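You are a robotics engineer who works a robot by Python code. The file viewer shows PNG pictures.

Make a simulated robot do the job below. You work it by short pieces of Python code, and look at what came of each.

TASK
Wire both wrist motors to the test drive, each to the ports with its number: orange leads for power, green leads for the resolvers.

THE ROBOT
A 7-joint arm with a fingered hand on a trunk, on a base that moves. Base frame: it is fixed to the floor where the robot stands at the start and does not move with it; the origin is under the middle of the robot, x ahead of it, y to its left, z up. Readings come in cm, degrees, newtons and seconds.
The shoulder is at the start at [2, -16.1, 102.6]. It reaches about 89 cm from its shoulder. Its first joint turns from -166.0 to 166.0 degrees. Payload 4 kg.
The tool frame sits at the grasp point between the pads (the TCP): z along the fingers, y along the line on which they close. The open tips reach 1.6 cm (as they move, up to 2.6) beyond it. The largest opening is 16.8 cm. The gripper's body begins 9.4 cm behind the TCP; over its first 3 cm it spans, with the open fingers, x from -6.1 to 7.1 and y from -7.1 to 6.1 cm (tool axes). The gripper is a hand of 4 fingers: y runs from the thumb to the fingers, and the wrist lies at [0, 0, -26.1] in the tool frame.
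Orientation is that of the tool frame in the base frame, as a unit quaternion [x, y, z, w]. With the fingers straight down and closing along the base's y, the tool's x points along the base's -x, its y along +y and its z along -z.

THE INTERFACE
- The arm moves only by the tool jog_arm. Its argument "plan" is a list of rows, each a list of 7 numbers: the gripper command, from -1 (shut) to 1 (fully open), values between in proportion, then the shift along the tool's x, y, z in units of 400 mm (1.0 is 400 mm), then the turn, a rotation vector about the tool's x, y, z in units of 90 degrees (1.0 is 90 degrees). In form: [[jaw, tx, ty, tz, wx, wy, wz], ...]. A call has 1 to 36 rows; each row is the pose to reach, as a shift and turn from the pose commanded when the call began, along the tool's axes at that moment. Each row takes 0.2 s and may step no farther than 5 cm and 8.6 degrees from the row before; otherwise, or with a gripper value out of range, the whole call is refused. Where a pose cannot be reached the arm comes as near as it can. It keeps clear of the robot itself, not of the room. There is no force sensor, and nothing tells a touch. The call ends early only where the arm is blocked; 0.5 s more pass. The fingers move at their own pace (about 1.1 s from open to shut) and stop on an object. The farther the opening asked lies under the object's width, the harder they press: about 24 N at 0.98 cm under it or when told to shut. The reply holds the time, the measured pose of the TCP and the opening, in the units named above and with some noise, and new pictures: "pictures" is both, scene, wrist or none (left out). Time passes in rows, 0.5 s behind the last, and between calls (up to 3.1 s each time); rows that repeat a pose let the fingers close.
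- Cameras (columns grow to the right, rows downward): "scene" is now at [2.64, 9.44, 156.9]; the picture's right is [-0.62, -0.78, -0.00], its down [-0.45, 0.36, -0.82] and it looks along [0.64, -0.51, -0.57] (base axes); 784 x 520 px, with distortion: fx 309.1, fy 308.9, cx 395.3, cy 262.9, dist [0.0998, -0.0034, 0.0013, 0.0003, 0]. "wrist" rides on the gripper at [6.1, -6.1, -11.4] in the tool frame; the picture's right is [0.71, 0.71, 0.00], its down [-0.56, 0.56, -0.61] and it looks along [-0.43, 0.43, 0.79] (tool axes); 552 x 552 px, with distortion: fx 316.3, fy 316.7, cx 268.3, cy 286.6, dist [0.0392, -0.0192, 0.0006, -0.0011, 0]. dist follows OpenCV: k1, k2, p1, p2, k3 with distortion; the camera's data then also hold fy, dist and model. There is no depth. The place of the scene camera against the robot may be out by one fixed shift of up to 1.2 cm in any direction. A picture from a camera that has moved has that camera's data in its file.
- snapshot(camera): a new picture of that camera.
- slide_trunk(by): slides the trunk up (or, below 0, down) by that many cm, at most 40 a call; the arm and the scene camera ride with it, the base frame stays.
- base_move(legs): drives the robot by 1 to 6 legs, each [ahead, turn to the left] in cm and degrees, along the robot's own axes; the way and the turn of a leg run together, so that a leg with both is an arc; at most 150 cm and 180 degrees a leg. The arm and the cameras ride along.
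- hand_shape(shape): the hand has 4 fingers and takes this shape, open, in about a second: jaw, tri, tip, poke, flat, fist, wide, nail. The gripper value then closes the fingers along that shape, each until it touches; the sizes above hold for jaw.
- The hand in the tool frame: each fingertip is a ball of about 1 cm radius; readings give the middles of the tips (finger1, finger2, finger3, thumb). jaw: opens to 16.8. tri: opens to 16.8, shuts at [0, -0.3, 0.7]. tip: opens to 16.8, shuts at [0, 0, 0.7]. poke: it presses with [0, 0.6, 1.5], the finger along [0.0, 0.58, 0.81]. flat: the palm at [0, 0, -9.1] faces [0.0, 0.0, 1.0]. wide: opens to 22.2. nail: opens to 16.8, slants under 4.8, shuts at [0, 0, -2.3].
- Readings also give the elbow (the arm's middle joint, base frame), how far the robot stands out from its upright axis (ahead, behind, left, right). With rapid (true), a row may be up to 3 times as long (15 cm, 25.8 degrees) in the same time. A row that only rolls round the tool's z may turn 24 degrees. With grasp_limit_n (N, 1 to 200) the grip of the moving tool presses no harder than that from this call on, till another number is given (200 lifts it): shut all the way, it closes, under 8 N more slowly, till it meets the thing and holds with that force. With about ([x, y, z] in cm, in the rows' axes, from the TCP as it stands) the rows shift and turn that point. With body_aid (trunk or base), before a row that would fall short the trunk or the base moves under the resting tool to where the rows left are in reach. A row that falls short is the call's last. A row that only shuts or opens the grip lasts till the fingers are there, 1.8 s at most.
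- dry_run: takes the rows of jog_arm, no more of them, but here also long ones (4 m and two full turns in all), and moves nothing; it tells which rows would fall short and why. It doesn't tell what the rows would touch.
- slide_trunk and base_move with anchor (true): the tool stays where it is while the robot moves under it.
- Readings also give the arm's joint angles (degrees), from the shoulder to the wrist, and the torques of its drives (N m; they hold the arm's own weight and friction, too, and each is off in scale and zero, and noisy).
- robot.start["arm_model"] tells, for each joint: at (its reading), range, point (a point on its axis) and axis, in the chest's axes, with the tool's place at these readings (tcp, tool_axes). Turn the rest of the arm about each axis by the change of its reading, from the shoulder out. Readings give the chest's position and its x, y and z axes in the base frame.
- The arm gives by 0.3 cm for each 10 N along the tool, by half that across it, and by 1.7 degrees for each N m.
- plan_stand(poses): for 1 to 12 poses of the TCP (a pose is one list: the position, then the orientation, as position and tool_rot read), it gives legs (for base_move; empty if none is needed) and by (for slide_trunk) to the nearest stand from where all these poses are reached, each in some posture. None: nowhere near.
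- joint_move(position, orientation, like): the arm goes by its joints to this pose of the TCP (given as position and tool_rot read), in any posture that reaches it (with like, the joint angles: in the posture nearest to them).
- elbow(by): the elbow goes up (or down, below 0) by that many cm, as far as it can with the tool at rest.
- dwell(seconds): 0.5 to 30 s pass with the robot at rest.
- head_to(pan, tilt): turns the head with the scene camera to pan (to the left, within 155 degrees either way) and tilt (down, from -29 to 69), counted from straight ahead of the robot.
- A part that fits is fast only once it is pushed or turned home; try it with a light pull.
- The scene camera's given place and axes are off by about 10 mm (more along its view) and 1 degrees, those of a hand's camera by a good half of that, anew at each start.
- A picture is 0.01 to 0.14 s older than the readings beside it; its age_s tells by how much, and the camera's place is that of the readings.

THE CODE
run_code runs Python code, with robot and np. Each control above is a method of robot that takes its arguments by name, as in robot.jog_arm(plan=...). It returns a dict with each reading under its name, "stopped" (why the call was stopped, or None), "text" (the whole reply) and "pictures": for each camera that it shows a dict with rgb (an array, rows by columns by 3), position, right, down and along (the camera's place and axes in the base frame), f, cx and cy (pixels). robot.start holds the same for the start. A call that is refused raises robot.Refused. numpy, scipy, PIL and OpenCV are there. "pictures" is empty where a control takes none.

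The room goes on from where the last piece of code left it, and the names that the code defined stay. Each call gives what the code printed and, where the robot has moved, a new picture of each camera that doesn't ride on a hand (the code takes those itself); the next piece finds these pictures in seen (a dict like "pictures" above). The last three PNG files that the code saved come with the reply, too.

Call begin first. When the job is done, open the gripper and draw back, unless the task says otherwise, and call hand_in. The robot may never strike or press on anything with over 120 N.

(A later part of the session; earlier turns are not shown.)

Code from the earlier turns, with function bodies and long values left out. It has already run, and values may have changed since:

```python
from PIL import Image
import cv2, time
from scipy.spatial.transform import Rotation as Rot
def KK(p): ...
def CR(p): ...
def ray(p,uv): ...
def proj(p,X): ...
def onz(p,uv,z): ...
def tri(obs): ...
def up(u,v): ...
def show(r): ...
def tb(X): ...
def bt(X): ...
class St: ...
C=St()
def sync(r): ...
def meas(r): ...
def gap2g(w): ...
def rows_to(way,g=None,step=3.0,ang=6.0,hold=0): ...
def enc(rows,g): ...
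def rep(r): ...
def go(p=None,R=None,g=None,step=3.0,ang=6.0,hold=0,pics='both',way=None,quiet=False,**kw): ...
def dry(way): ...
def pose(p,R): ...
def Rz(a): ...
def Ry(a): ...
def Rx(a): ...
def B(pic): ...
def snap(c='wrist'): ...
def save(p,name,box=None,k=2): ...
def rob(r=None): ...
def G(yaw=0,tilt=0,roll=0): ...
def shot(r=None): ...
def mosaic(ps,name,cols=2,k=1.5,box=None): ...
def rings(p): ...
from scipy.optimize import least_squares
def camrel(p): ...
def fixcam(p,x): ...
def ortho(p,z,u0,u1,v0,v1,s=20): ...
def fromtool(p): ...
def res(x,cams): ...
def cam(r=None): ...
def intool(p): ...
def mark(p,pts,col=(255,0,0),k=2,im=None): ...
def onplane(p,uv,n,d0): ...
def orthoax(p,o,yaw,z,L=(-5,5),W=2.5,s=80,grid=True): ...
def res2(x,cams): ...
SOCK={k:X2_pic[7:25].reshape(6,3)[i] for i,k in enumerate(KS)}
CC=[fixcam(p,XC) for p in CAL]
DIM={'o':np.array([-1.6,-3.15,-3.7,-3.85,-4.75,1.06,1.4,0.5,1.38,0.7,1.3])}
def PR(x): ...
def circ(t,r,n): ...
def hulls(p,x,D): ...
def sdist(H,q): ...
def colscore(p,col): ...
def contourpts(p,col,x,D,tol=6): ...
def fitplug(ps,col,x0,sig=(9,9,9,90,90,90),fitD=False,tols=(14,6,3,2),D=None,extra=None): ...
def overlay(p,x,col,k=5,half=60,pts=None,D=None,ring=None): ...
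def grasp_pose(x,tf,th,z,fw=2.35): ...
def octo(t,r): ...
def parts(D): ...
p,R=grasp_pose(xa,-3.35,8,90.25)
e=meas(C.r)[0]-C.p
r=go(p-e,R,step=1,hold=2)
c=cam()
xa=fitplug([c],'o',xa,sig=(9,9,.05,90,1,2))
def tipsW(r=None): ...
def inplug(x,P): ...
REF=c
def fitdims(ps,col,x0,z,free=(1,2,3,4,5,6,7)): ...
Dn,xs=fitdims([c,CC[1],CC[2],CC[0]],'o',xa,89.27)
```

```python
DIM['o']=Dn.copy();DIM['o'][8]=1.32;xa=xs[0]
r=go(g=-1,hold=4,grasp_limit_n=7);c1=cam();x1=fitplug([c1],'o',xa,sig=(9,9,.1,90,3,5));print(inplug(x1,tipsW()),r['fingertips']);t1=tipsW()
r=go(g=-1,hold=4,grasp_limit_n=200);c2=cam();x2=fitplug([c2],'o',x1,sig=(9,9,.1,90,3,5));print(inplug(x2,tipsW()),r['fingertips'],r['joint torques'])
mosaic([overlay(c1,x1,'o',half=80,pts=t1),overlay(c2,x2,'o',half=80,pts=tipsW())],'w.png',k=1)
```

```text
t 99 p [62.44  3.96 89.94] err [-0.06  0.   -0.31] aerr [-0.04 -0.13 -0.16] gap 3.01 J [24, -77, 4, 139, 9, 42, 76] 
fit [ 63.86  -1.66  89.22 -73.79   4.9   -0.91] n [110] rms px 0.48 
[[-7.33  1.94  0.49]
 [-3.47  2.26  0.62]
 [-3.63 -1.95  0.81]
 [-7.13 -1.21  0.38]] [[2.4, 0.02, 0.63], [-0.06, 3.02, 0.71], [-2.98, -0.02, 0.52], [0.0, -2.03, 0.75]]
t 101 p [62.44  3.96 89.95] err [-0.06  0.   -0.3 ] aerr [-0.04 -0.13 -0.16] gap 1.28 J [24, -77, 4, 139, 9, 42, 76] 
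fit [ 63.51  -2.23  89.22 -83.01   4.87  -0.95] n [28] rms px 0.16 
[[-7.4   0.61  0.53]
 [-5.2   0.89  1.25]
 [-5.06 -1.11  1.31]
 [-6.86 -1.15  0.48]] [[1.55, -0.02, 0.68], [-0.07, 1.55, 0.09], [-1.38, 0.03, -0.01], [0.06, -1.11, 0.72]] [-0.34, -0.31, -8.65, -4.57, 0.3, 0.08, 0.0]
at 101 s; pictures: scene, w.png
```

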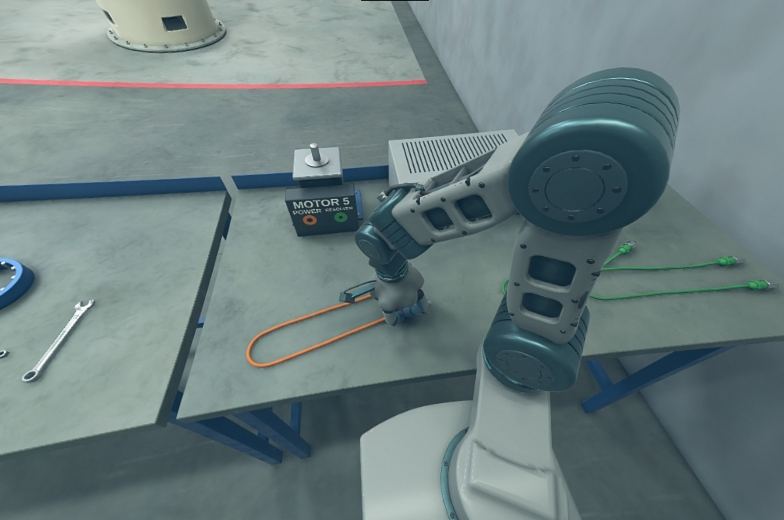

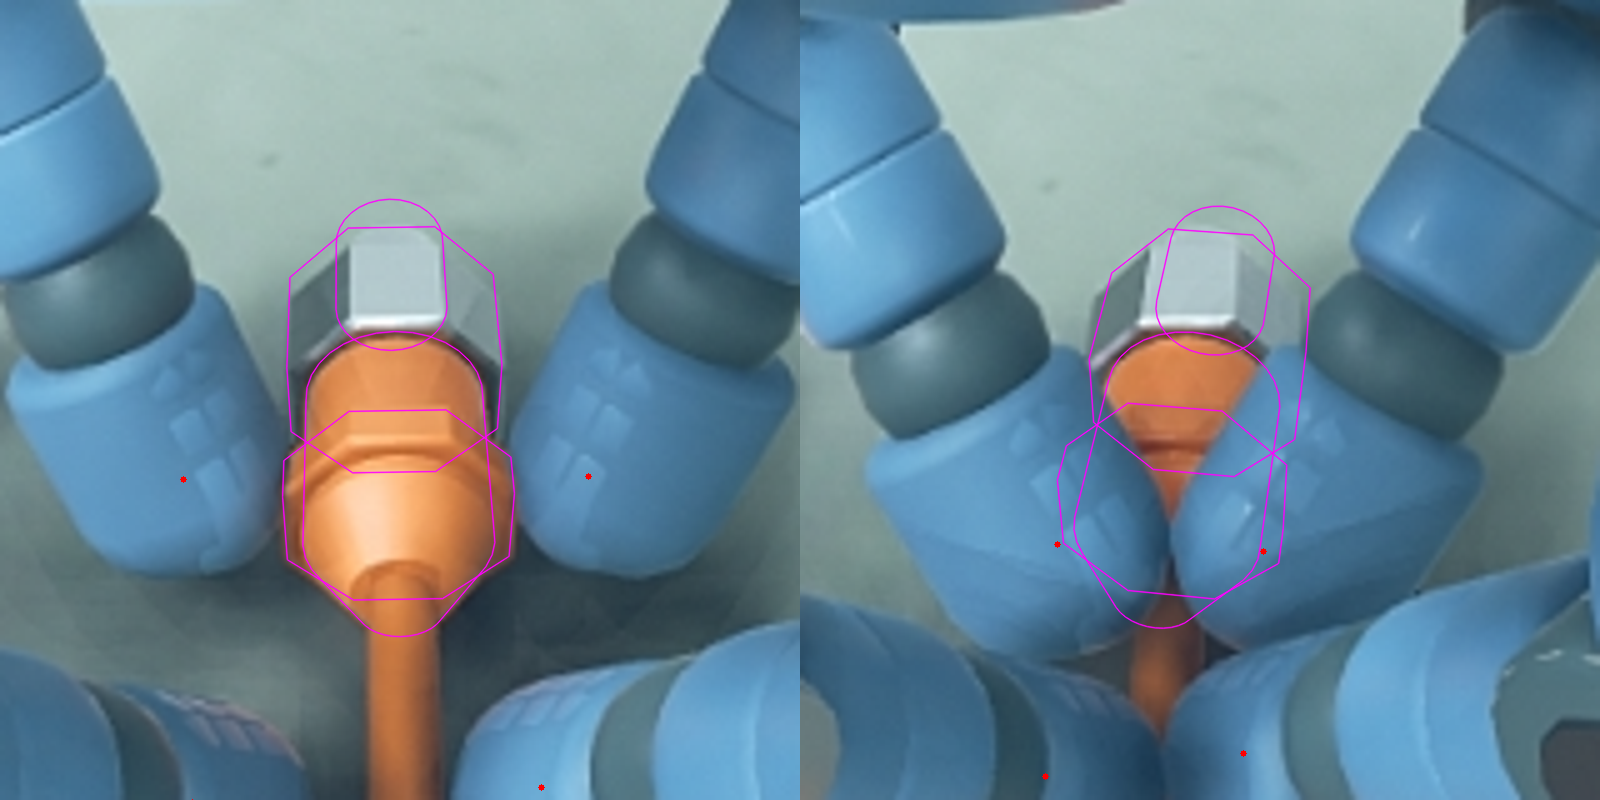

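```python
r=go(g=gap2g(6.2),hold=3,pics='none')
r=go(C.p+[0,0,6],step=1.5,pics='none')
r=go([80,-8.5,95],G(1.15,8),g=gap2g(4.1),hold=2,pics='none')
r=go([83.6,-8.5,95],step=1,hold=1,pics='none')
for u in np.arange(83.8,86.3,0.2):
    r=go([u,-8.5,95],pics='none',hold=1,quiet=True);p,R=meas(r);tp=np.array(r['fingertips'])
    print('%.2f'%u,p,tp[1],tp[2],r['joint torques'])
    if u-p[0]>0.25 or min(tp[1,1],-tp[2,0])<2.7: break
r=go([80,-8.5,95])
```

```text
t 104 p [62.46  3.82 90.22] err [-0.04 -0.14 -0.03] aerr [-0.02  0.03 -0.17] gap 6.12 J [24, -76, 4, 139, 9, 42, 76] 
t 105 p [62.44  3.86 96.27] err [-0.07 -0.09  0.02] aerr [ 0.03 -0.22 -0.15] gap 6.12 J [24, -77, -6, 135, 11, 56, 73] 
t 108 p [80.05 -8.71 94.81] err [ 0.05 -0.21 -0.19] aerr [-0.26  0.24  0.15] gap 4.11 J [45, -58, 16, 111, 3, 46, -35] 
t 109 p [83.54 -8.76 94.79] err [-0.06 -0.26 -0.21] aerr [-0.22  0.35  0.05] gap 4.11 J [42, -54, 21, 103, 2, 48, -36] 
83.80 [83.83 -8.51 94.71] [-0.04  2.88  0.66] [-2.91 -0.01  0.57] [-0.48, 0.07, -14.42, -6.29, 0.13, -0.08, -0.02]
84.00 [84.07 -8.54 94.79] [-0.04  2.88  0.66] [-2.91 -0.01  0.57] [-0.57, -0.01, -14.45, -6.37, 0.03, -0.09, 0.0]
84.20 [84.28 -8.52 94.74] [-0.04  2.88  0.66] [-2.91 -0.01  0.57] [-0.32, -0.01, -14.52, -6.32, 0.2, -0.08, 0.05]
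84.40 [84.52 -8.53 94.88] [-0.04  2.88  0.66] [-2.91 -0.01  0.57] [-0.63, 0.03, -14.64, -6.41, 0.03, -0.11, -0.01]
84.60 [84.49 -8.45 94.81] [-0.04  2.88  0.66] [-2.91 -0.01  0.57] [-0.6, -0.21, -14.8, -6.42, 0.03, -0.11, 0.0]
84.80 [84.72 -8.58 94.82] [-0.04  2.88  0.66] [-2.91 -0.01  0.57] [-0.44, 0.03, -14.79, -6.41, 0.03, -0.09, -0.01]
85.00 [84.91 -8.49 94.76] [-0.04  2.88  0.66] [-2.91 -0.01  0.57] [-0.48, -0.03, -14.94, -6.33, 0.12, -0.06, -0.02]
85.20 [85.09 -8.62 94.94] [-0.04  2.88  0.66] [-2.91 -0.01  0.57] [-0.49, 0.05, -14.93, -6.38, 0.03, -0.09, -0.02]
85.40 [85.41 -8.64 94.99] [-0.04  2.88  0.66] [-2.91 -0.01  0.57] [-0.13, -0.51, -15.99, -6.68, 0.21, -0.54, 0.01]
85.60 [85.45 -8.63 94.99] [0.   2.87 0.69] [-2.91  0.01  0.54] [-0.28, -0.61, -16.06, -7.86, 0.01, -1.14, -0.01]
85.80 [85.38 -8.68 94.82] [0.   2.87 0.69] [-3.   -0.13  0.77] [-0.68, -0.35, -16.75, -9.3, 0.32, -1.98, -0.04]
t 116 p [79.98 -8.66 94.76] err [-0.02 -0.16 -0.24] aerr [-0.19 -0.02 -0.01] gap 4.05 J [44, -57, 15, 112, 3, 45, -35]
at 116 s; pictures: scene
```

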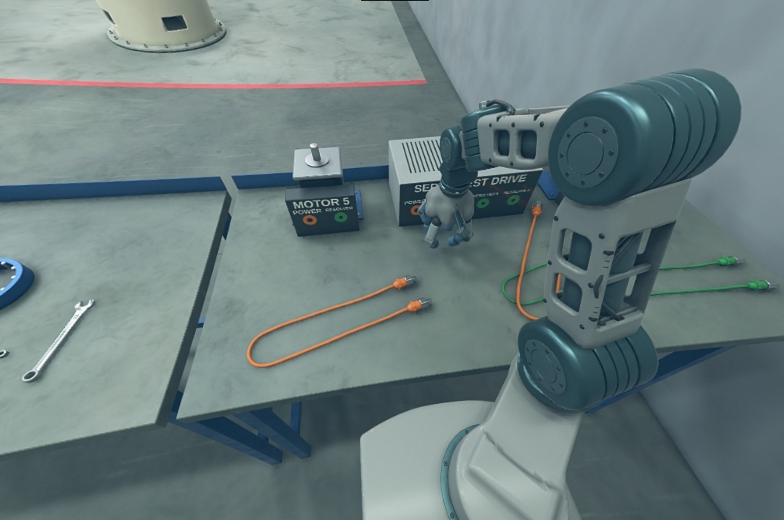

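```python
ZP={'o':89.27}
def flat(c,col,x,**kw):
    x=np.array(x,float);x[2]=ZP[col];x[4]=0
    return fitplug([c],col,x,sig=(9,9,.02,90,.1,1),**kw)
def hover(x,col,th=13,tf=-2.45,fw=2.1,gap=5.8,z=93.0,via=None):
    p,R=grasp_pose(x,tf,th,z,fw)
    r=go(way=(via or [])+[(p+[0,0,3],R),(p,R)],g=gap2g(gap),hold=2)
    c=cam();x=flat(c,col,x);return x,c
def descend(x,col,th=13,tf=-2.45,fw=2.1,z=90.45):
    p,R=grasp_pose(x,tf,th,z+1.0,fw)
    e=meas(C.r)[0]-C.p;e[2]=0
    r=go(p-e*.7,R,step=1,hold=1,quiet=True);c=cam();x=flat(c,col,x)
    p,R=grasp_pose(x,tf,th,z,fw);e=meas(C.r)[0]-C.p;e[2]=0
    r=go(p-e*.7,R,step=.5,hold=2);c=cam();x=flat(c,col,x)
    print(inplug(x,tipsW()),r['joint torques']);return x,c
xa,c=hover(xa,'o',via=[([72,-3,99],G(-30,10))])
xa,c=descend(xa,'o')
Image.fromarray(overlay(c,xa,'o',half=90,pts=tipsW())).save('w.png')
```

```text
t 119 p [62.53  3.01 92.73] err [-0.09  0.05 -0.27] aerr [-0.36 -0.12 -0.09] gap 5.76 J [25, -82, 2, 135, 16, 50, 75] 
fit [ 63.86  -2.02  89.27 -75.22   0.    -0.01] n [127] rms px 0.37 
fit [ 63.75  -2.01  89.27 -75.45   0.    -0.02] n [135] rms px 0.36 
t 121 p [62.35  2.45 90.35] err [-0.17  0.07 -0.1 ] aerr [-0.06 -0.   -0.17] gap 5.8 J [26, -81, 6, 137, 14, 45, 77] 
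fit [ 63.89  -2.03  89.27 -75.72   0.    -0.04] n [137] rms px 0.38 
[[-7.17  2.26 -0.11]
 [-1.85  2.4   1.09]
 [-1.94 -3.07  1.08]
 [-7.19 -3.04 -0.13]] [-0.29, 0.29, -7.66, -4.13, 0.38, -0.16, 0.03]
at 121 s; pictures: scene, w.png
```

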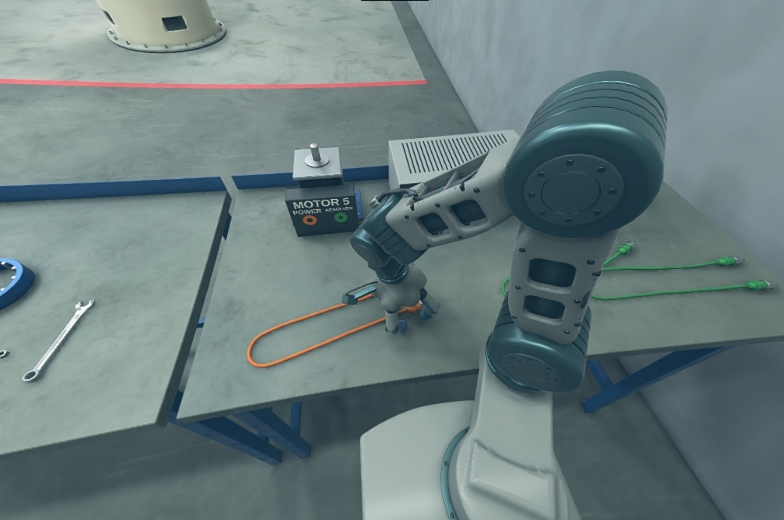

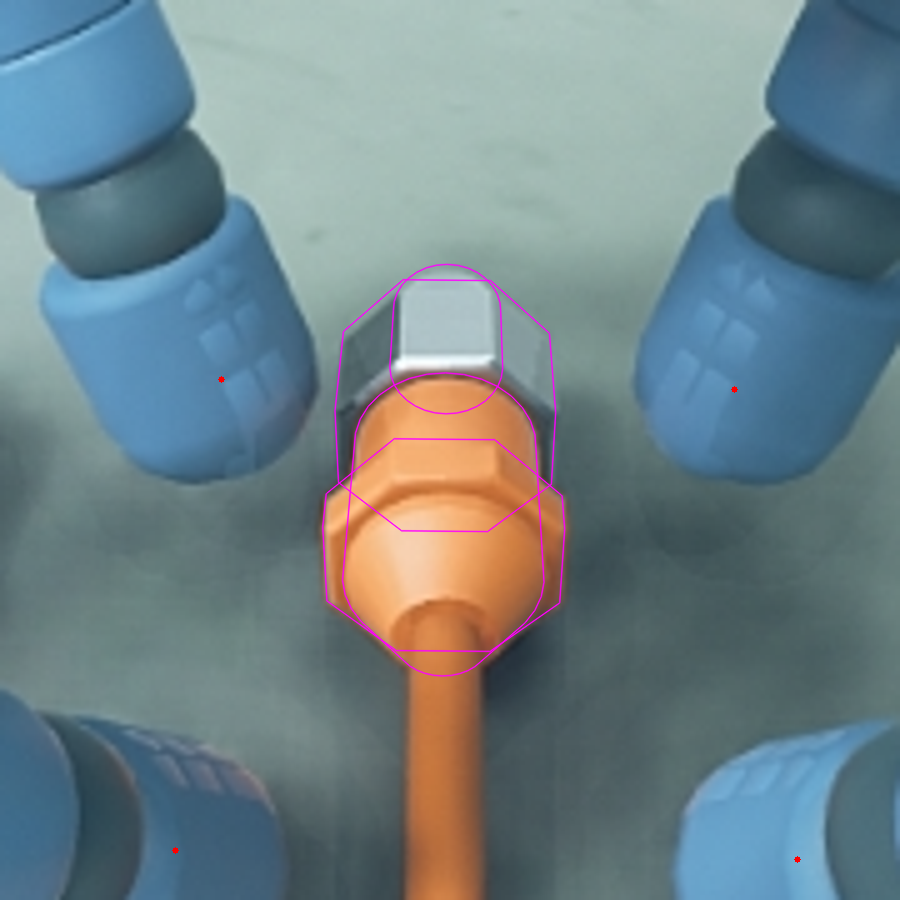

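```python
def lat(x): return Rz(x[3])[:,1]
def fwd(x): return Rz(x[3])[:,0]
r=go(C.p+lat(xa)*0.33+[0,0,0.15],hold=1);c=cam();xa=flat(c,'o',xa);print(inplug(xa,tipsW()),r['joint torques'])
r=go(C.p+[0,0,-0.3],g=gap2g(4.4),hold=3);c=cam();xa=flat(c,'o',xa);print(inplug(xa,tipsW()),r['joint torques'])
c0=c;t0=tipsW();x0_=xa.copy()
r=go(C.p+[0,0,-0.2],g=-1,hold=5,grasp_limit_n=8);c=cam();xa=flat(c,'o',xa);print(inplug(xa,tipsW()),r['fingertips'],r['joint torques'])
mosaic([overlay(c0,x0_,'o',half=80,pts=t0),overlay(c,xa,'o',half=80,pts=tipsW())],'w.png',k=1)
```

```text
t 122 p [62.83  2.49 90.5 ] err [-0.01  0.03 -0.1 ] aerr [-0.13  0.1  -0.07] gap 5.78 J [26, -81, 6, 137, 14, 45, 76] 
fit [ 63.95  -2.02  89.27 -75.42   0.    -0.01] n [137] rms px 0.39 
[[-7.18  2.77 -0.07]
 [-1.77  2.83  1.24]
 [-1.88 -2.64  1.24]
 [-7.17 -2.67 -0.09]] [-0.45, -0.52, -8.66, -4.04, 0.66, -0.21, 0.09]
t 123 p [62.76  2.41 90.27] err [-0.08 -0.04 -0.03] aerr [-0.14 -0.09 -0.31] gap 4.24 J [26, -81, 6, 137, 14, 44, 77] 
fit [ 63.75  -1.48  89.27 -74.09   0.    -0.01] n [143] rms px 0.37 
[[-5.81  2.28 -0.06]
 [-1.39  2.4   0.73]
 [-1.51 -2.42  0.74]
 [-5.97 -1.83 -0.04]] [-0.36, -0.45, -7.84, -3.83, -0.2, 0.0, -0.02]
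t 125 p [62.92  2.59 90.11] err [0.08 0.13 0.01] aerr [0.1  0.   0.05] gap 1.77 J [26, -81, 6, 137, 14, 44, 76] 
fit [ 63.43  -1.51  89.27 -81.04   0.    -0.05] n [67] rms px 0.76 
[[-5.22  1.11 -0.03]
 [-2.47  2.11  0.52]
 [-2.14 -1.47  0.63]
 [-4.94 -0.99 -0.16]] [[1.58, -0.05, 0.63], [0.05, 2.5, 0.73], [-2.49, -0.04, 0.61], [0.05, -1.52, 0.77]] [0.12, -0.03, -7.31, -3.05, 0.66, 0.07, 0.06]
at 125 s; pictures: scene, w.png
```

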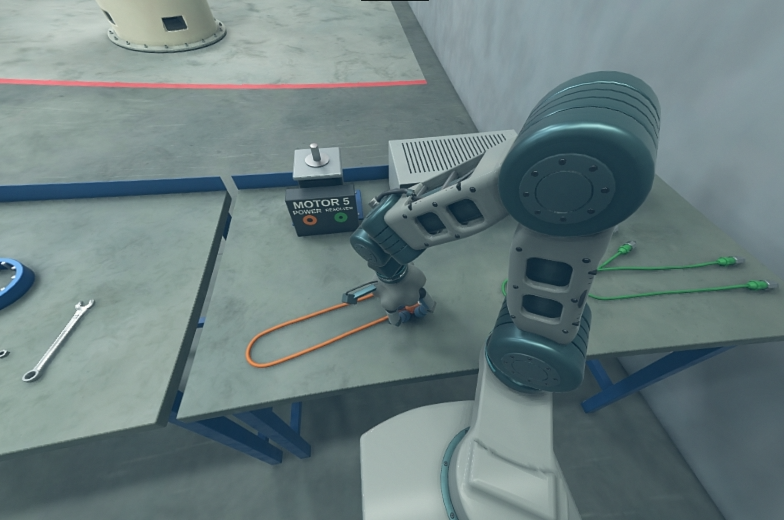

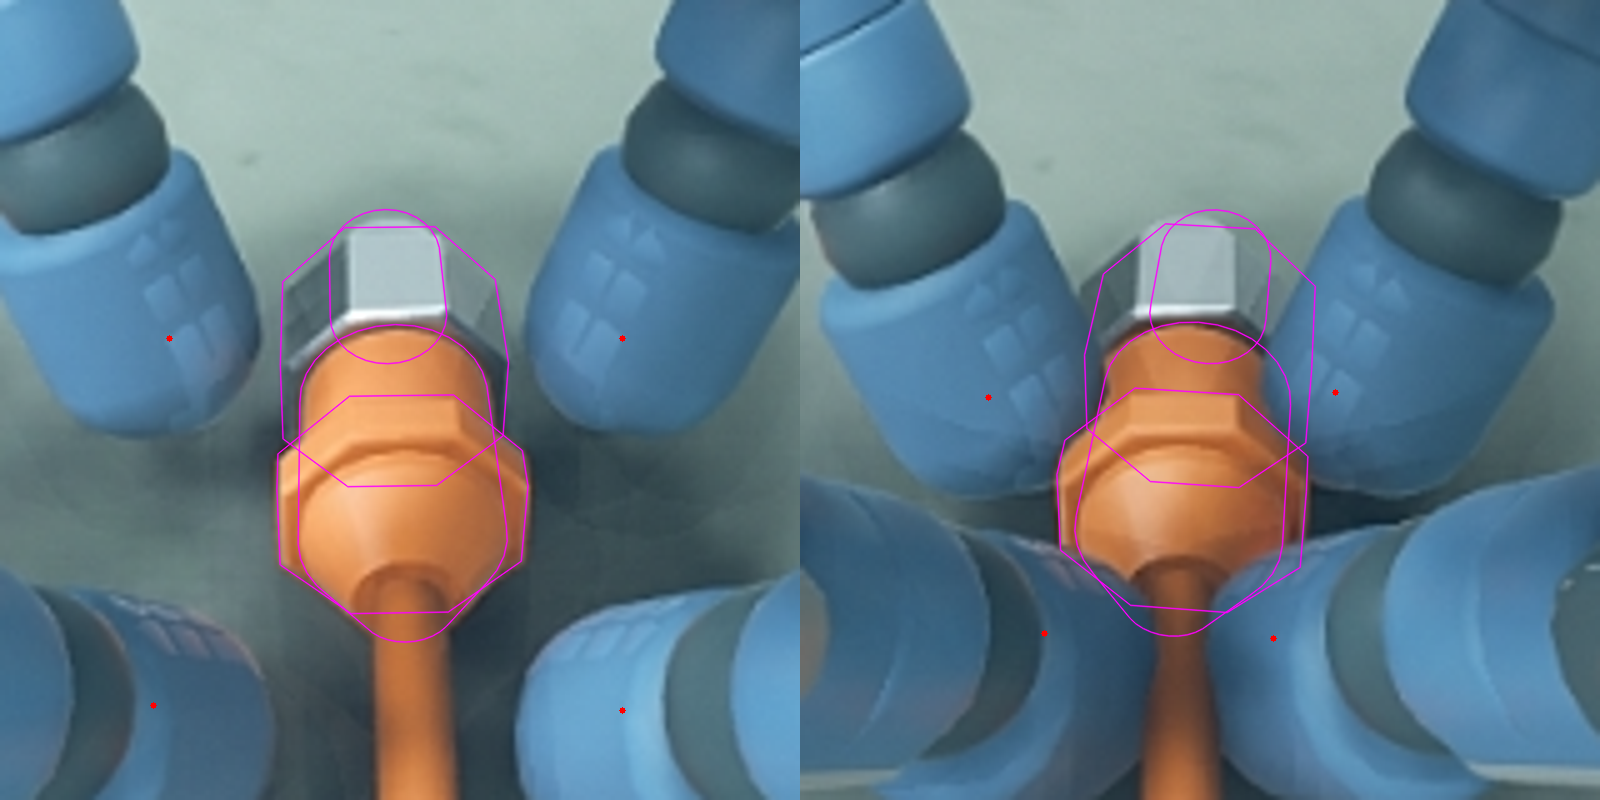

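```python
cA=c
r=go(g=-1,hold=3,grasp_limit_n=13);cB=cam();print(r['fingertips'])
r=go(C.p+[0,0,5],step=0.8,hold=2);cC=cam();print(r['fingertips'])
def flip(p,box=(184,210,344,370)): return np.array(Image.fromarray(p['rgb']).crop(box))[::-1,::-1].copy()
mosaic([flip(cA),flip(cB),flip(cC)],'w.png',cols=3,k=4)
```

```text
t 126 p [62.72  2.41 90.03] err [-0.12 -0.04 -0.07] aerr [-0.08 -0.15 -0.04] gap 1.87 J [26, -81, 6, 137, 14, 44, 76] 
[[1.55, 0.04, 0.63], [-0.03, 2.36, 0.64], [-2.32, -0.02, 0.52], [-0.03, -1.4, 0.62]]
t 128 p [62.77  2.51 94.97] err [-0.07  0.06 -0.13] aerr [-0.08 -0.15 -0.04] gap 1.86 J [25, -81, -2, 134, 17, 55, 73] 
[[1.55, 0.04, 0.63], [-0.03, 2.36, 0.64], [-2.32, -0.02, 0.52], [-0.03, -1.4, 0.62]]
at 128 s; pictures: scene, w.png
```

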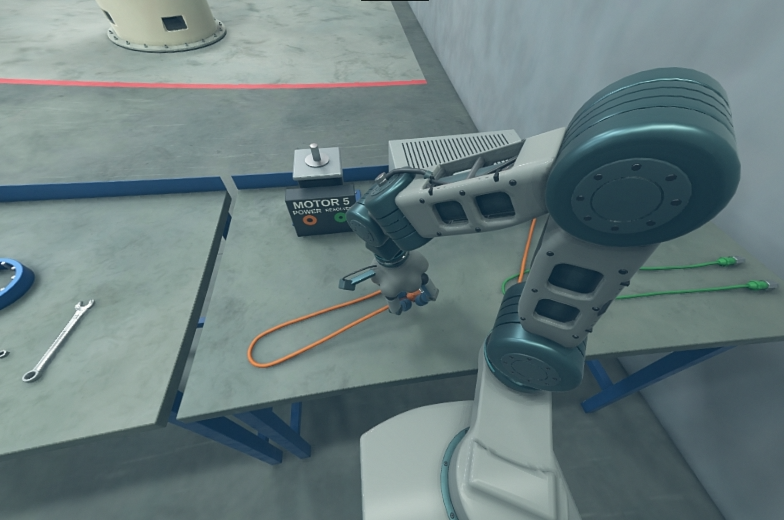

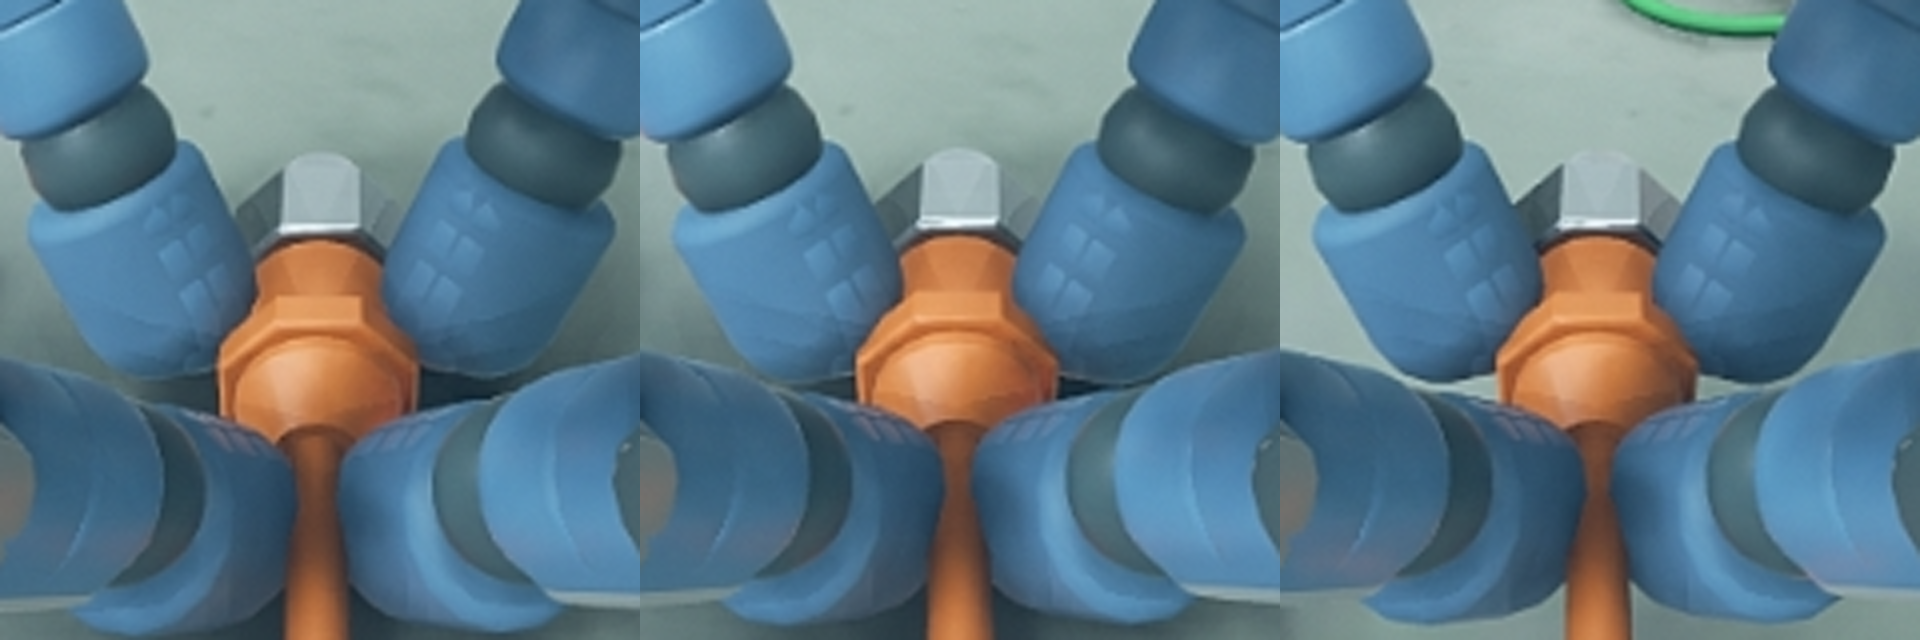

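```python
from scipy.ndimage import map_coordinates
def cyl(t,r,a): a=np.radians(a);t,a=np.broadcast_arrays(np.array(t,float),a);return np.c_[t.ravel(),r*np.cos(a).ravel(),r*np.sin(a).ravel()]
def seg(a,b,n): return a+np.linspace(.15,.85,n)[:,None]*(b-a)
def edges(D):
    E=[]
    for a in (67.5,112.5):
        E.append(cyl(np.linspace(D[0]+.2,-.2,8),D[8]*.99,a))
        E.append(cyl(np.linspace(D[2]+.1,D[1]-.1,3),D[6],a))
    for a,b in ((22.5,67.5),(112.5,157.5)):
        E.append(seg(cyl(-.06,D[8],a),cyl(-.06,D[8],b),6))
        E.append(seg(cyl(D[1],D[6],a),cyl(D[1],D[6],b),6))
    for a,b in ((22.5,67.5),(67.5,112.5),(112.5,157.5)): E.append(seg(cyl(D[2],D[6],a),cyl(D[2],D[6],b),6))
    for a,b in ((-22.5,22.5),(157.5,202.5)): E.append(seg(cyl(D[2],D[6],a),cyl(D[2],D[6],b),5))
    E.append(cyl(D[0],D[5],np.linspace(45,135,12)))
    E.append(cyl(D[10]-.05,D[9],np.linspace(55,125,8)))
    E.append(cyl(D[4],D[7],np.linspace(30,150,8)))
    return E
def efit(p,col,x0,sig=(9,9,9,90,90,90),rngs=(5,3,2,1.5),D=None,quiet=False,prior=None):
    D=DIM[col] if D is None else D;x=np.array(x0,float);x0=x.copy() if prior is None else np.array(prior,float);sig=np.array(sig,float)
    im=cv2.GaussianBlur(p['rgb'].astype('f4'),(0,0),0.6)
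    blue=cv2.dilate(((im[...,2]-im[...,0]>45)&(im[...,2]>im[...,1]+10)).astype('u1'),np.ones((5,5),'u1'))
    E=edges(D)
    for rg in rngs:
        P=[];N=[];Q=[];Wt=[]
        for e in E:
            uv=proj(p,x[:3]+e@PR(x).T);tg=np.gradient(uv,axis=0);n=np.c_[-tg[:,1],tg[:,0]];n/=np.linalg.norm(n,axis=1)[:,None]
            ss=np.arange(-rg-.5,rg+.51,.125);pts=uv[:,None]+ss[None,:,None]*n[:,None]
            v=np.stack([map_coordinates(im[...,k],[pts[...,1],pts[...,0]],order=3 if 0 else 1) for k in range(3)],-1)
            g=np.linalg.norm(v[:,8:]-v[:,:-8],axis=-1);s2=ss[4:-4]
            for i in range(len(e)):
                ui=np.round(uv[i]).astype(int)
                if blue[ui[1],ui[0]]: continue
                gg=g[i]*np.exp(-.5*(s2/(rg*1.2))**2);j=gg.argmax()
                if g[i,j]<5 or j in(0,len(s2)-1): continue
                w=np.clip(g[i]-.6*g[i,j],0,None)*(np.abs(s2-s2[j])<1);d=(w*s2).sum()/w.sum()
                P.append(e[i]);N.append(n[i]);Q.append(uv[i]+d*n[i]);Wt.append(min(1,g[i,j]/20))
        P,N,Q,Wt=map(np.array,(P,N,Q,Wt))
        f=lambda y:np.r_[((proj(p,y[:3]+P@PR(y).T)-Q)*N).sum(1)*Wt*.8,(y-x0)/sig]
        ff=least_squares(f,x,loss='soft_l1',f_scale=.4,x_scale=[.1,.1,.1,2,2,4]);x=ff.x
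    if not quiet: print('efit',x,len(P),'rms %.2f'%np.sqrt(np.mean(ff.fun[:-6]**2)))
    return x
def over2(p,x,col,k=7,half=55,ring=None,D=None):
    D=DIM[col] if D is None else D
    c=proj(p,x[:3]+PR(x)[:,0]*-1.5);x0,y0=int(c[0]-half),int(c[1]-half)
    im=np.array(Image.fromarray(p['rgb']).crop((x0,y0,x0+2*half,y0+2*half)).resize((2*half*k,2*half*k),Image.BICUBIC))
    f=lambda uv:((np.atleast_2d(uv)-[x0,y0]+.5)*k-.5)
    for e in edges(D):
        for uv in f(proj(p,x[:3]+e@PR(x).T)): cv2.circle(im,tuple(np.round(uv).astype(int).tolist()),1,(255,0,255),-1)
    if ring is not None:
        for rr in (1.69,D[9]+.05):
            for uv in f(proj(p,ring+circ(0,rr,40)@Rz(FY).T)): cv2.circle(im,tuple(np.round(uv).astype(int).tolist()),1,(255,255,0),-1)
    return im[::-1,::-1].copy()
FY=1.15
xr=efit(REF,'o',xs[0]);xr2=efit(c0,'o',x0_)
xB=efit(cB,'o',x0_+[0,0,0,-1.5,0,0],sig=(9,9,.02,90,.1,3));xB2=efit(cB,'o',xB)
mosaic([over2(REF,xr,'o'),over2(cB,xB,'o')],'w.png',k=1)
```

```text
efit [ 63.73  -1.25  89.34 -75.13  -3.02  -1.04] 84 rms 0.44
efit [ 63.71  -1.53  89.18 -75.03  -1.99  -0.02] 85 rms 0.48
efit [ 63.64  -1.33  89.27 -76.38  -0.    -1.22] 77 rms 0.36
efit [ 63.63  -1.35  89.26 -76.73  -1.15  -1.  ] 64 rms 0.41
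at 128 s; pictures: w.png
```

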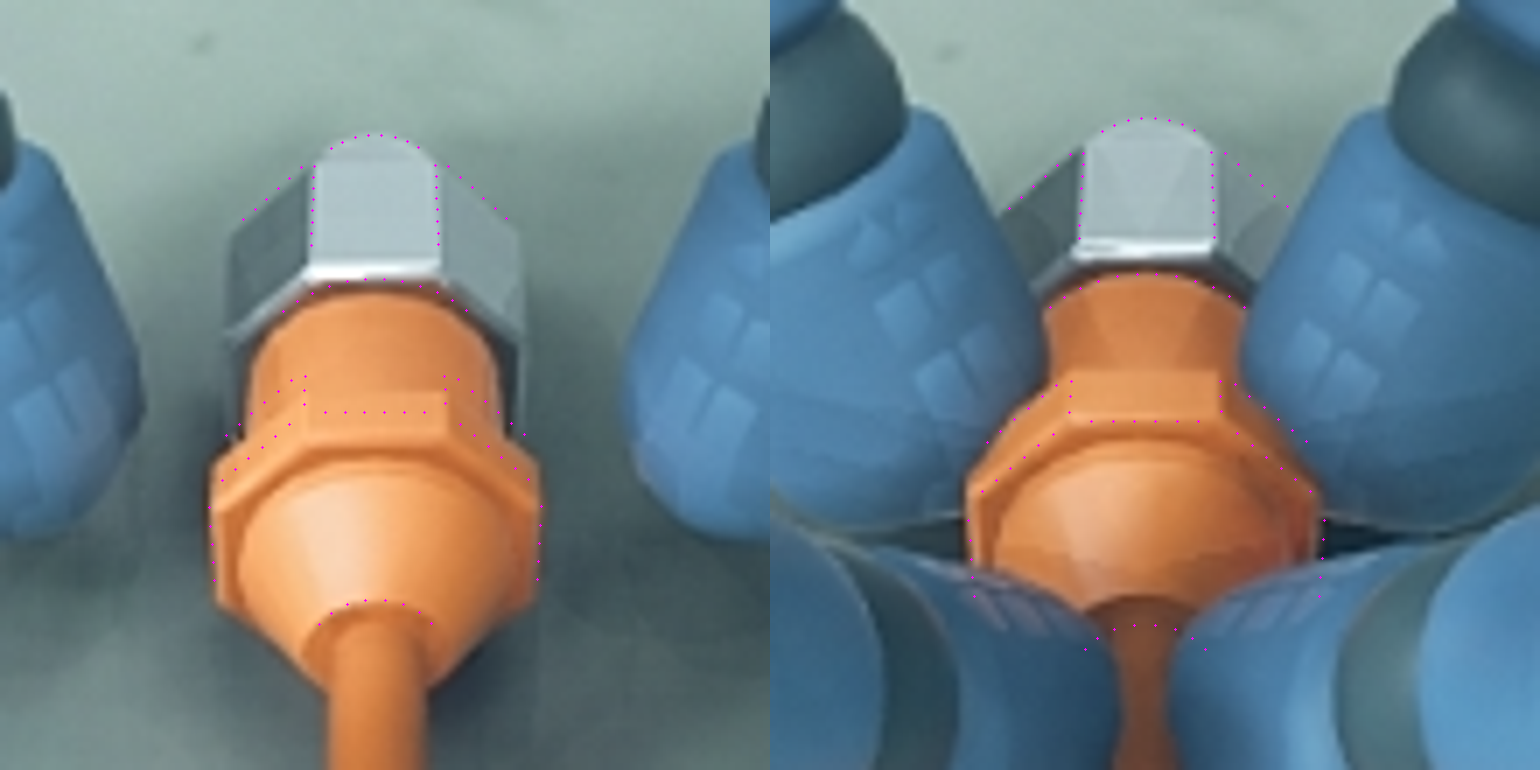

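```python
def x2c(p,x): Rc=CR(p);return Rc.T@(x[:3]-p['position']),Rc.T@PR(x)
def c2x(p,h):
    Rc=CR(p);R=Rc@h[1];y,pi,ro=Rot.from_matrix(R).as_euler('ZYX',degrees=True);return np.r_[p['position']+Rc@h[0],y,-pi,ro]
RR={'o':1.685,'g':1.715}
def ringfit(p,col,X0,su=0.2,tols=(10,4,2),quiet=False):
    sc=colscore(p,col);th=45 if col=='o' else 28
    s4=cv2.resize(sc,None,fx=4,fy=4,interpolation=cv2.INTER_CUBIC)
    cs,_=cv2.findContours((s4>th).astype('u1'),cv2.RETR_LIST,cv2.CHAIN_APPROX_NONE)
    q=(np.vstack([c[:,0] for c in cs if len(c)>40])[::3]+.5)/4-.5
    im=p['rgb'].astype('f4');X=np.array(X0,float);n=Rz(FY)[:,0]
    Rc=CR(p);nn=cv2.undistortPoints(q[:,None].astype('f8'),KK(p),np.array(p['dist'],float))[:,0];dirs=np.c_[nn,np.ones(len(q))]@Rc.T;o=p['position']
    def rad(X,d): Y=o+d*(((X-o)@n)/(d@n))[:,None];return np.linalg.norm(Y-X,axis=1),Y
    for tol in tols:
        rr,Y=rad(X,dirs);m=np.abs(rr-RR[col])<tol*0.05
        out=proj(p,X+(Y[m]-X)*((rr[m]+.2)/rr[m])[:,None]);oi=np.round(out).astype(int).clip(0,551);v=im[oi[:,1],oi[:,0]]
        ok=(v.max(1)<125)&(v[:,2]-v[:,0]<38)&(v[:,0]-v[:,2]<8)
        d=dirs[m][ok]
        ff=least_squares(lambda y:np.r_[(rad(y,d)[0]-RR[col])/0.05,(y-X0)@n/su],X,loss='soft_l1',f_scale=.5);X=ff.x
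    if not quiet: print('ring',X,len(d),'rms cm %.3f'%(np.sqrt(np.mean(ff.fun[:-1]**2))*.05))
    return X
def nose(x,col): return x[:3]+PR(x)[:,0]*DIM[col][10]
def target_pose(h,c,col,S,d,pitch=0,dv=0,dz=0):
    # commanded pose that brings the nose tip d in front of the port S
    x=c2x(c,h);dR=Rz(FY)@Ry(-pitch)@(Rz(x[3])@Ry(-x[4])).T
    goal=S+Rz(FY)@np.array([-d,dv,dz]);tip=nose(x,col)
    return goal-dR@(tip-C.p),dR@C.R
H=x2c(cB,xB)
c=cam();S=SOCK['m5p']
p,R=target_pose(H,c,'o',S,3.0);print(p)
r=go(way=[([63,4,101],C.R),([70,16,102],G(-30,13)),(p+[-2,0,2],R),(p,R)],step=2,ang=5,hold=2)
c=cam();x=c2x(c,H);xn=efit(c,'o',x,sig=(.1,.1,.1,2,2,3));Sn=ringfit(c,'o',S);print(x,nose(x,'o')-Sn,r['fingertips'],r['joint torques'])
Image.fromarray(over2(c,x,'o',k=5,half=100,ring=Sn)).save('w.png')
```

```text
[81.43 24.25 94.86]
t 133 p [81.3  24.18 94.55] err [-0.13 -0.08 -0.31] aerr [-0.03  0.03 -0.08] gap 1.86 J [10, -60, 32, 88, 15, 50, -10] 
efit [85.22 24.23 93.94  1.99 -0.98 -2.5 ] 76 rms 0.35
ring [89.51 24.21 93.87] 151 rms cm 0.009
[85.22 24.22 93.95  1.12 -0.17 -1.22] [-3.02  0.03  0.08] [[1.55, 0.04, 0.63], [-0.03, 2.36, 0.64], [-2.32, -0.02, 0.52], [-0.03, -1.4, 0.62]] [-0.07, -0.24, -17.61, -6.32, 0.34, -0.28, 0.05]
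at 133 s; pictures: scene, w.png
```

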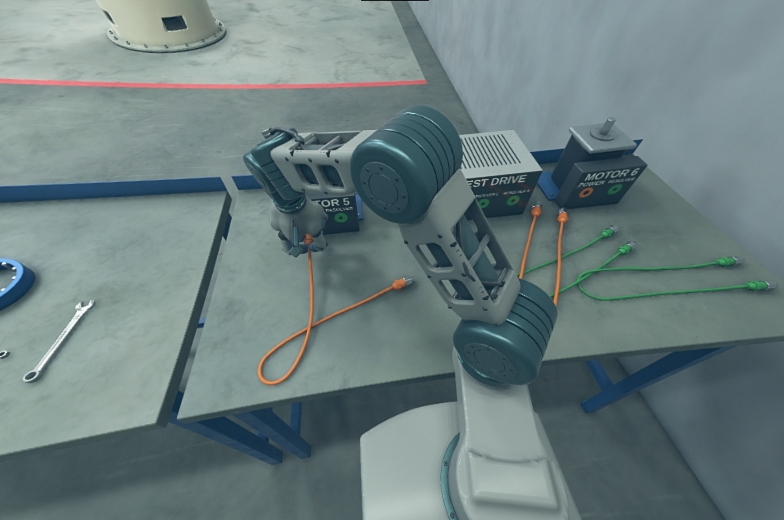

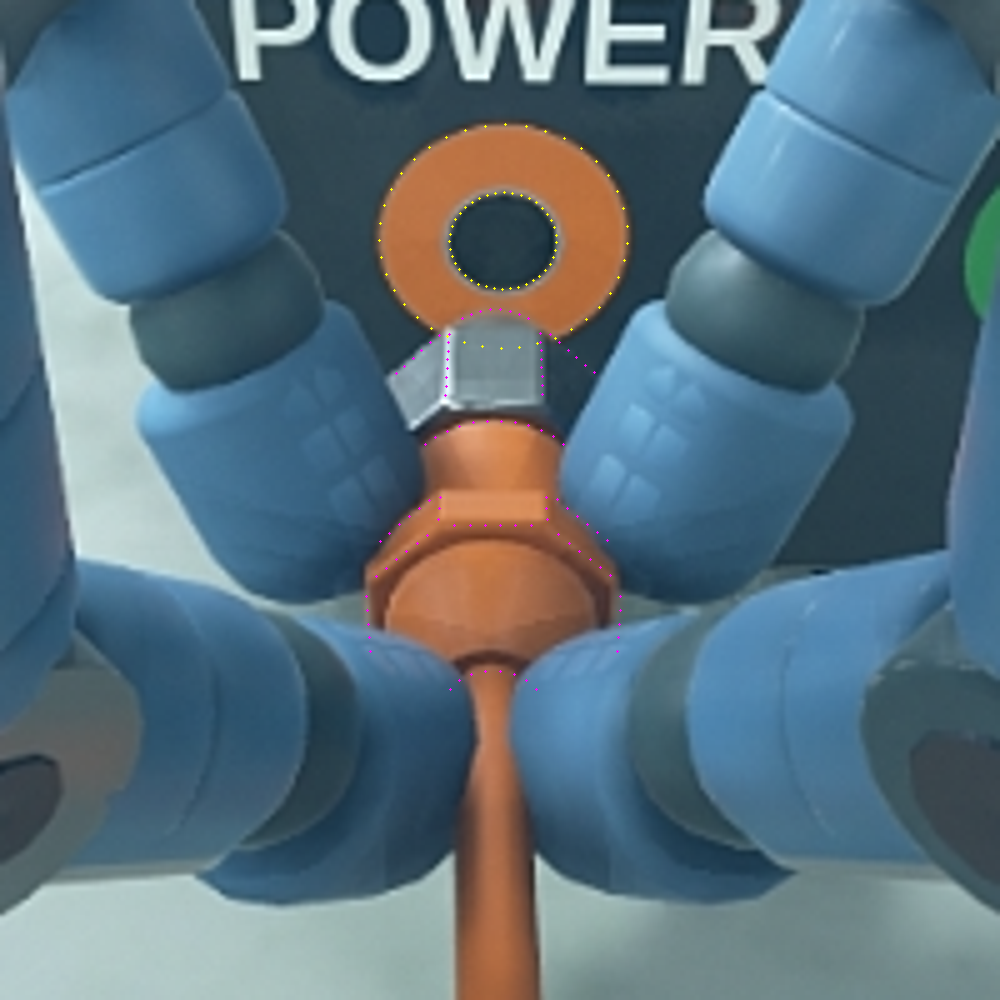

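```python
def look(col,S,h=None,quiet=False):
    c=cam();x=c2x(c,h or H);Sn=ringfit(c,col,S,quiet=True);e=Rz(FY).T@(nose(x,col)-Sn)
    if not quiet: print('nose-port',e,'yaw/pitch',x[3:5],'tips',np.round([C.r['fingertips'][0][0],C.r['fingertips'][1][1],C.r['fingertips'][2][0],C.r['fingertips'][3][1]],2),'tq',C.r['joint torques'])
    return c,x,Sn,e
c,x,Sn,e=look('o',S)
r=go(C.p+Rz(FY)@(np.array([-0.5,0,0])-e),step=.8,hold=2)
c,x,Sn,e=look('o',S)
xq=efit(c0,'o',x0_,sig=(9,9,.02,90,.1,3))
mosaic([over2(c0,xq,'o'),over2(c,x,'o',ring=Sn)],'w.png',k=1)
```

```text
nose-port [-3.02  0.09  0.08] yaw/pitch [ 1.12 -0.17] tips [ 1.55  2.36 -2.32 -1.4 ] tq [-0.07, -0.24, -17.61, -6.32, 0.34, -0.28, 0.05]
t 134 p [83.82 24.26 94.49] err [-0.14  0.04 -0.28] aerr [-0.03  0.03 -0.08] gap 1.86 J [9, -56, 35, 83, 15, 52, -12] 
nose-port [ 0.15  0.04 -0.24] yaw/pitch [ 1.14 -0.15] tips [ 1.55  2.36 -2.32 -1.4 ] tq [0.14, -0.69, -18.41, -6.41, 0.46, -0.34, 0.02]
efit [ 63.68  -1.37  89.27 -74.3   -0.    -0.11] 93 rms 0.34
at 135 s; pictures: scene, w.png
```

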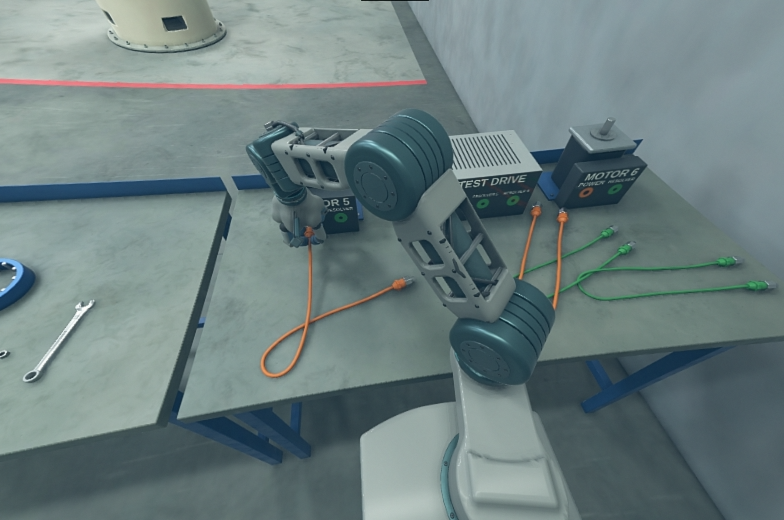

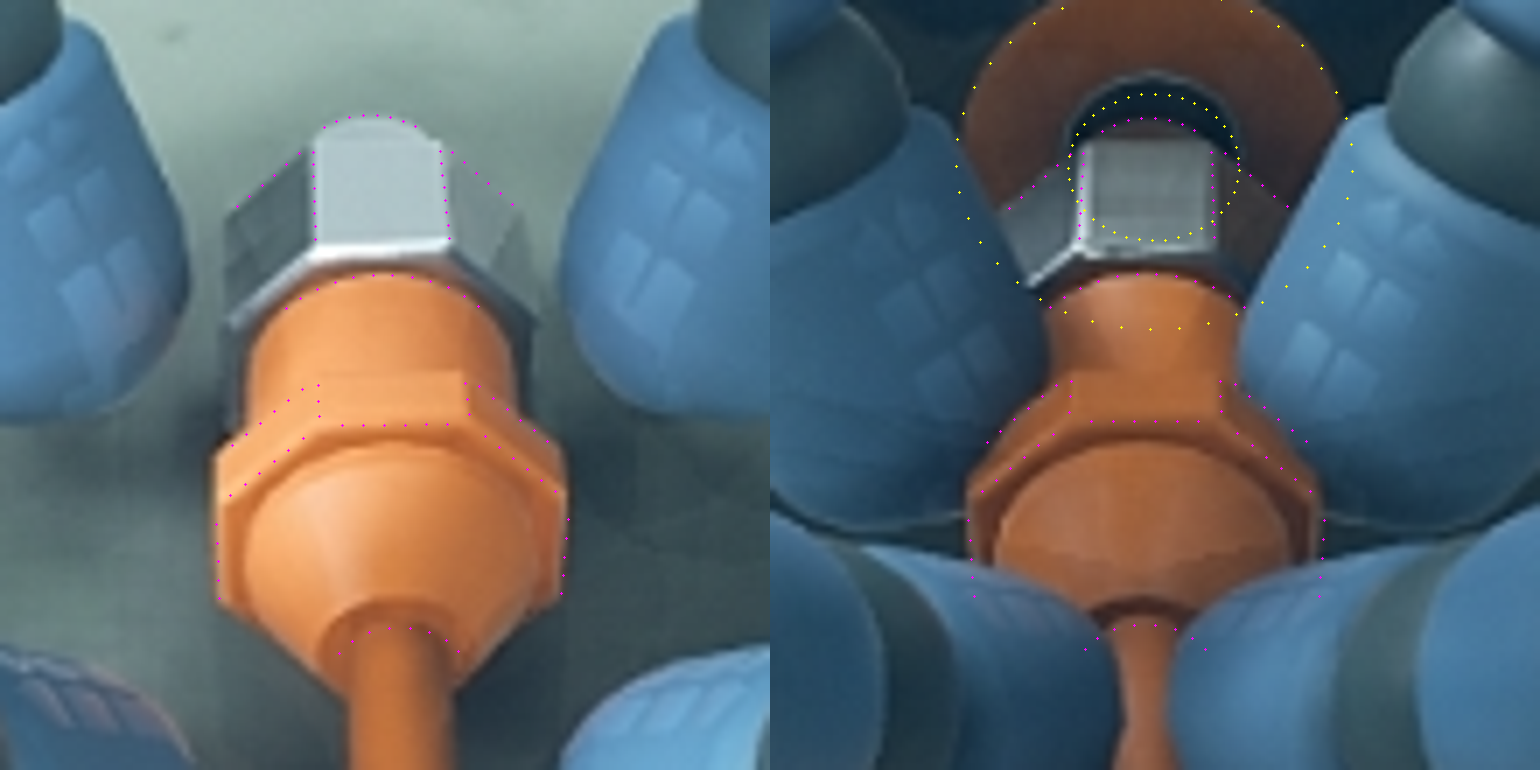

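```python
def ringfit(p,col,X0,su=0.15,quiet=False,rngs=(.45,.2,.12)):
    im=cv2.GaussianBlur(p['rgb'].astype('f4'),(0,0),.5);X=np.array(X0,float);n=Rz(FY)[:,0];o=p['position']
    a=np.radians(np.arange(0,360,3.));dirv=np.c_[0*a,np.cos(a),np.sin(a)]@Rz(FY).T
    for rg in rngs:
        ss=np.arange(-rg-.15,rg+.151,.01);P=X+dirv[:,None]*(RR[col]+ss)[None,:,None]
        uv=proj(p,P.reshape(-1,3)).reshape(len(a),len(ss),2)
        v=np.stack([map_coordinates(im[...,k],[uv[...,1],uv[...,0]],order=1) for k in range(3)],-1)
        sc=(v[...,0]-v[...,2]) if col=='o' else (v[...,1]-(v[...,0]+v[...,2])/2)
        Q=[]
        for i in range(len(a)):
            g=sc[i,:-20]-sc[i,20:];j=g.argmax()
            if j in(0,len(g)-1) or g[j]<14: continue
            vi,vo=v[i,j],v[i,min(j+26,len(ss)-1)]
            if vo.max()>110 or (vo[2]-vo[0])>0.5*vo[2]+3 or vo[0]>vo[2]+6: continue
            if col=='o' and vi[0]<vi[2]+12: continue
            if col=='g' and vi[1]<vi[2]+6: continue
            mid=(sc[i,j]+sc[i,j+20])/2;k=j+np.argmax(sc[i,j:j+21]<mid);Q.append(P[i,k]-dirv[i]*.005)
        d=np.array(Q)-o
        f=lambda y:np.r_[(np.linalg.norm(o+d*(((y-o)@n)/(d@n))[:,None]-y,axis=1)-RR[col])/.06,(y-X0)@n/su]
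        ff=least_squares(f,X,loss='soft_l1',f_scale=.4);X=ff.x
    if not quiet: print('ring',X,len(d),'rms cm %.3f'%(np.sqrt(np.mean(ff.fun[:-1]**2))*.06))
    return X
_old=edges
def edges(D):
    E=_old(D);E[-1]=cyl(D[4]+.1,D[7]+.13,np.linspace(35,145,8));return E
for i,k in ((5,'dp5'),(6,'dp6'),(15,'m5p')): print(SOCK[k],ringfit(CC[i],'o',SOCK[k]))
print(SOCK['m5r'],ringfit(CC[15],'g',SOCK['m5r']))
Sn=ringfit(c,'o',S);print(nose(x,'o')-Sn)
Image.fromarray(over2(c,x,'o',ring=Sn,half=70)).save('w.png')
```

```text
ring [89.88 -4.26 93.97] 120 rms cm 0.009
[90.05 -4.24 93.92] [89.88 -4.26 93.97]
ring [ 90.14 -12.68  93.96] 120 rms cm 0.008
[ 90.25 -12.7   93.91] [ 90.14 -12.68  93.96]
ring [89.52 24.27 93.97] 120 rms cm 0.009
[89.54 24.31 93.94] [89.52 24.27 93.97]
ring [90.05 16.33 93.79] 120 rms cm 0.008
[89.66 16.37 93.98] [90.05 16.33 93.79]
ring [89.52 24.33 93.96] 34 rms cm 0.009
[-0.49  0.01 -0.02]
at 135 s; pictures: w.png
```

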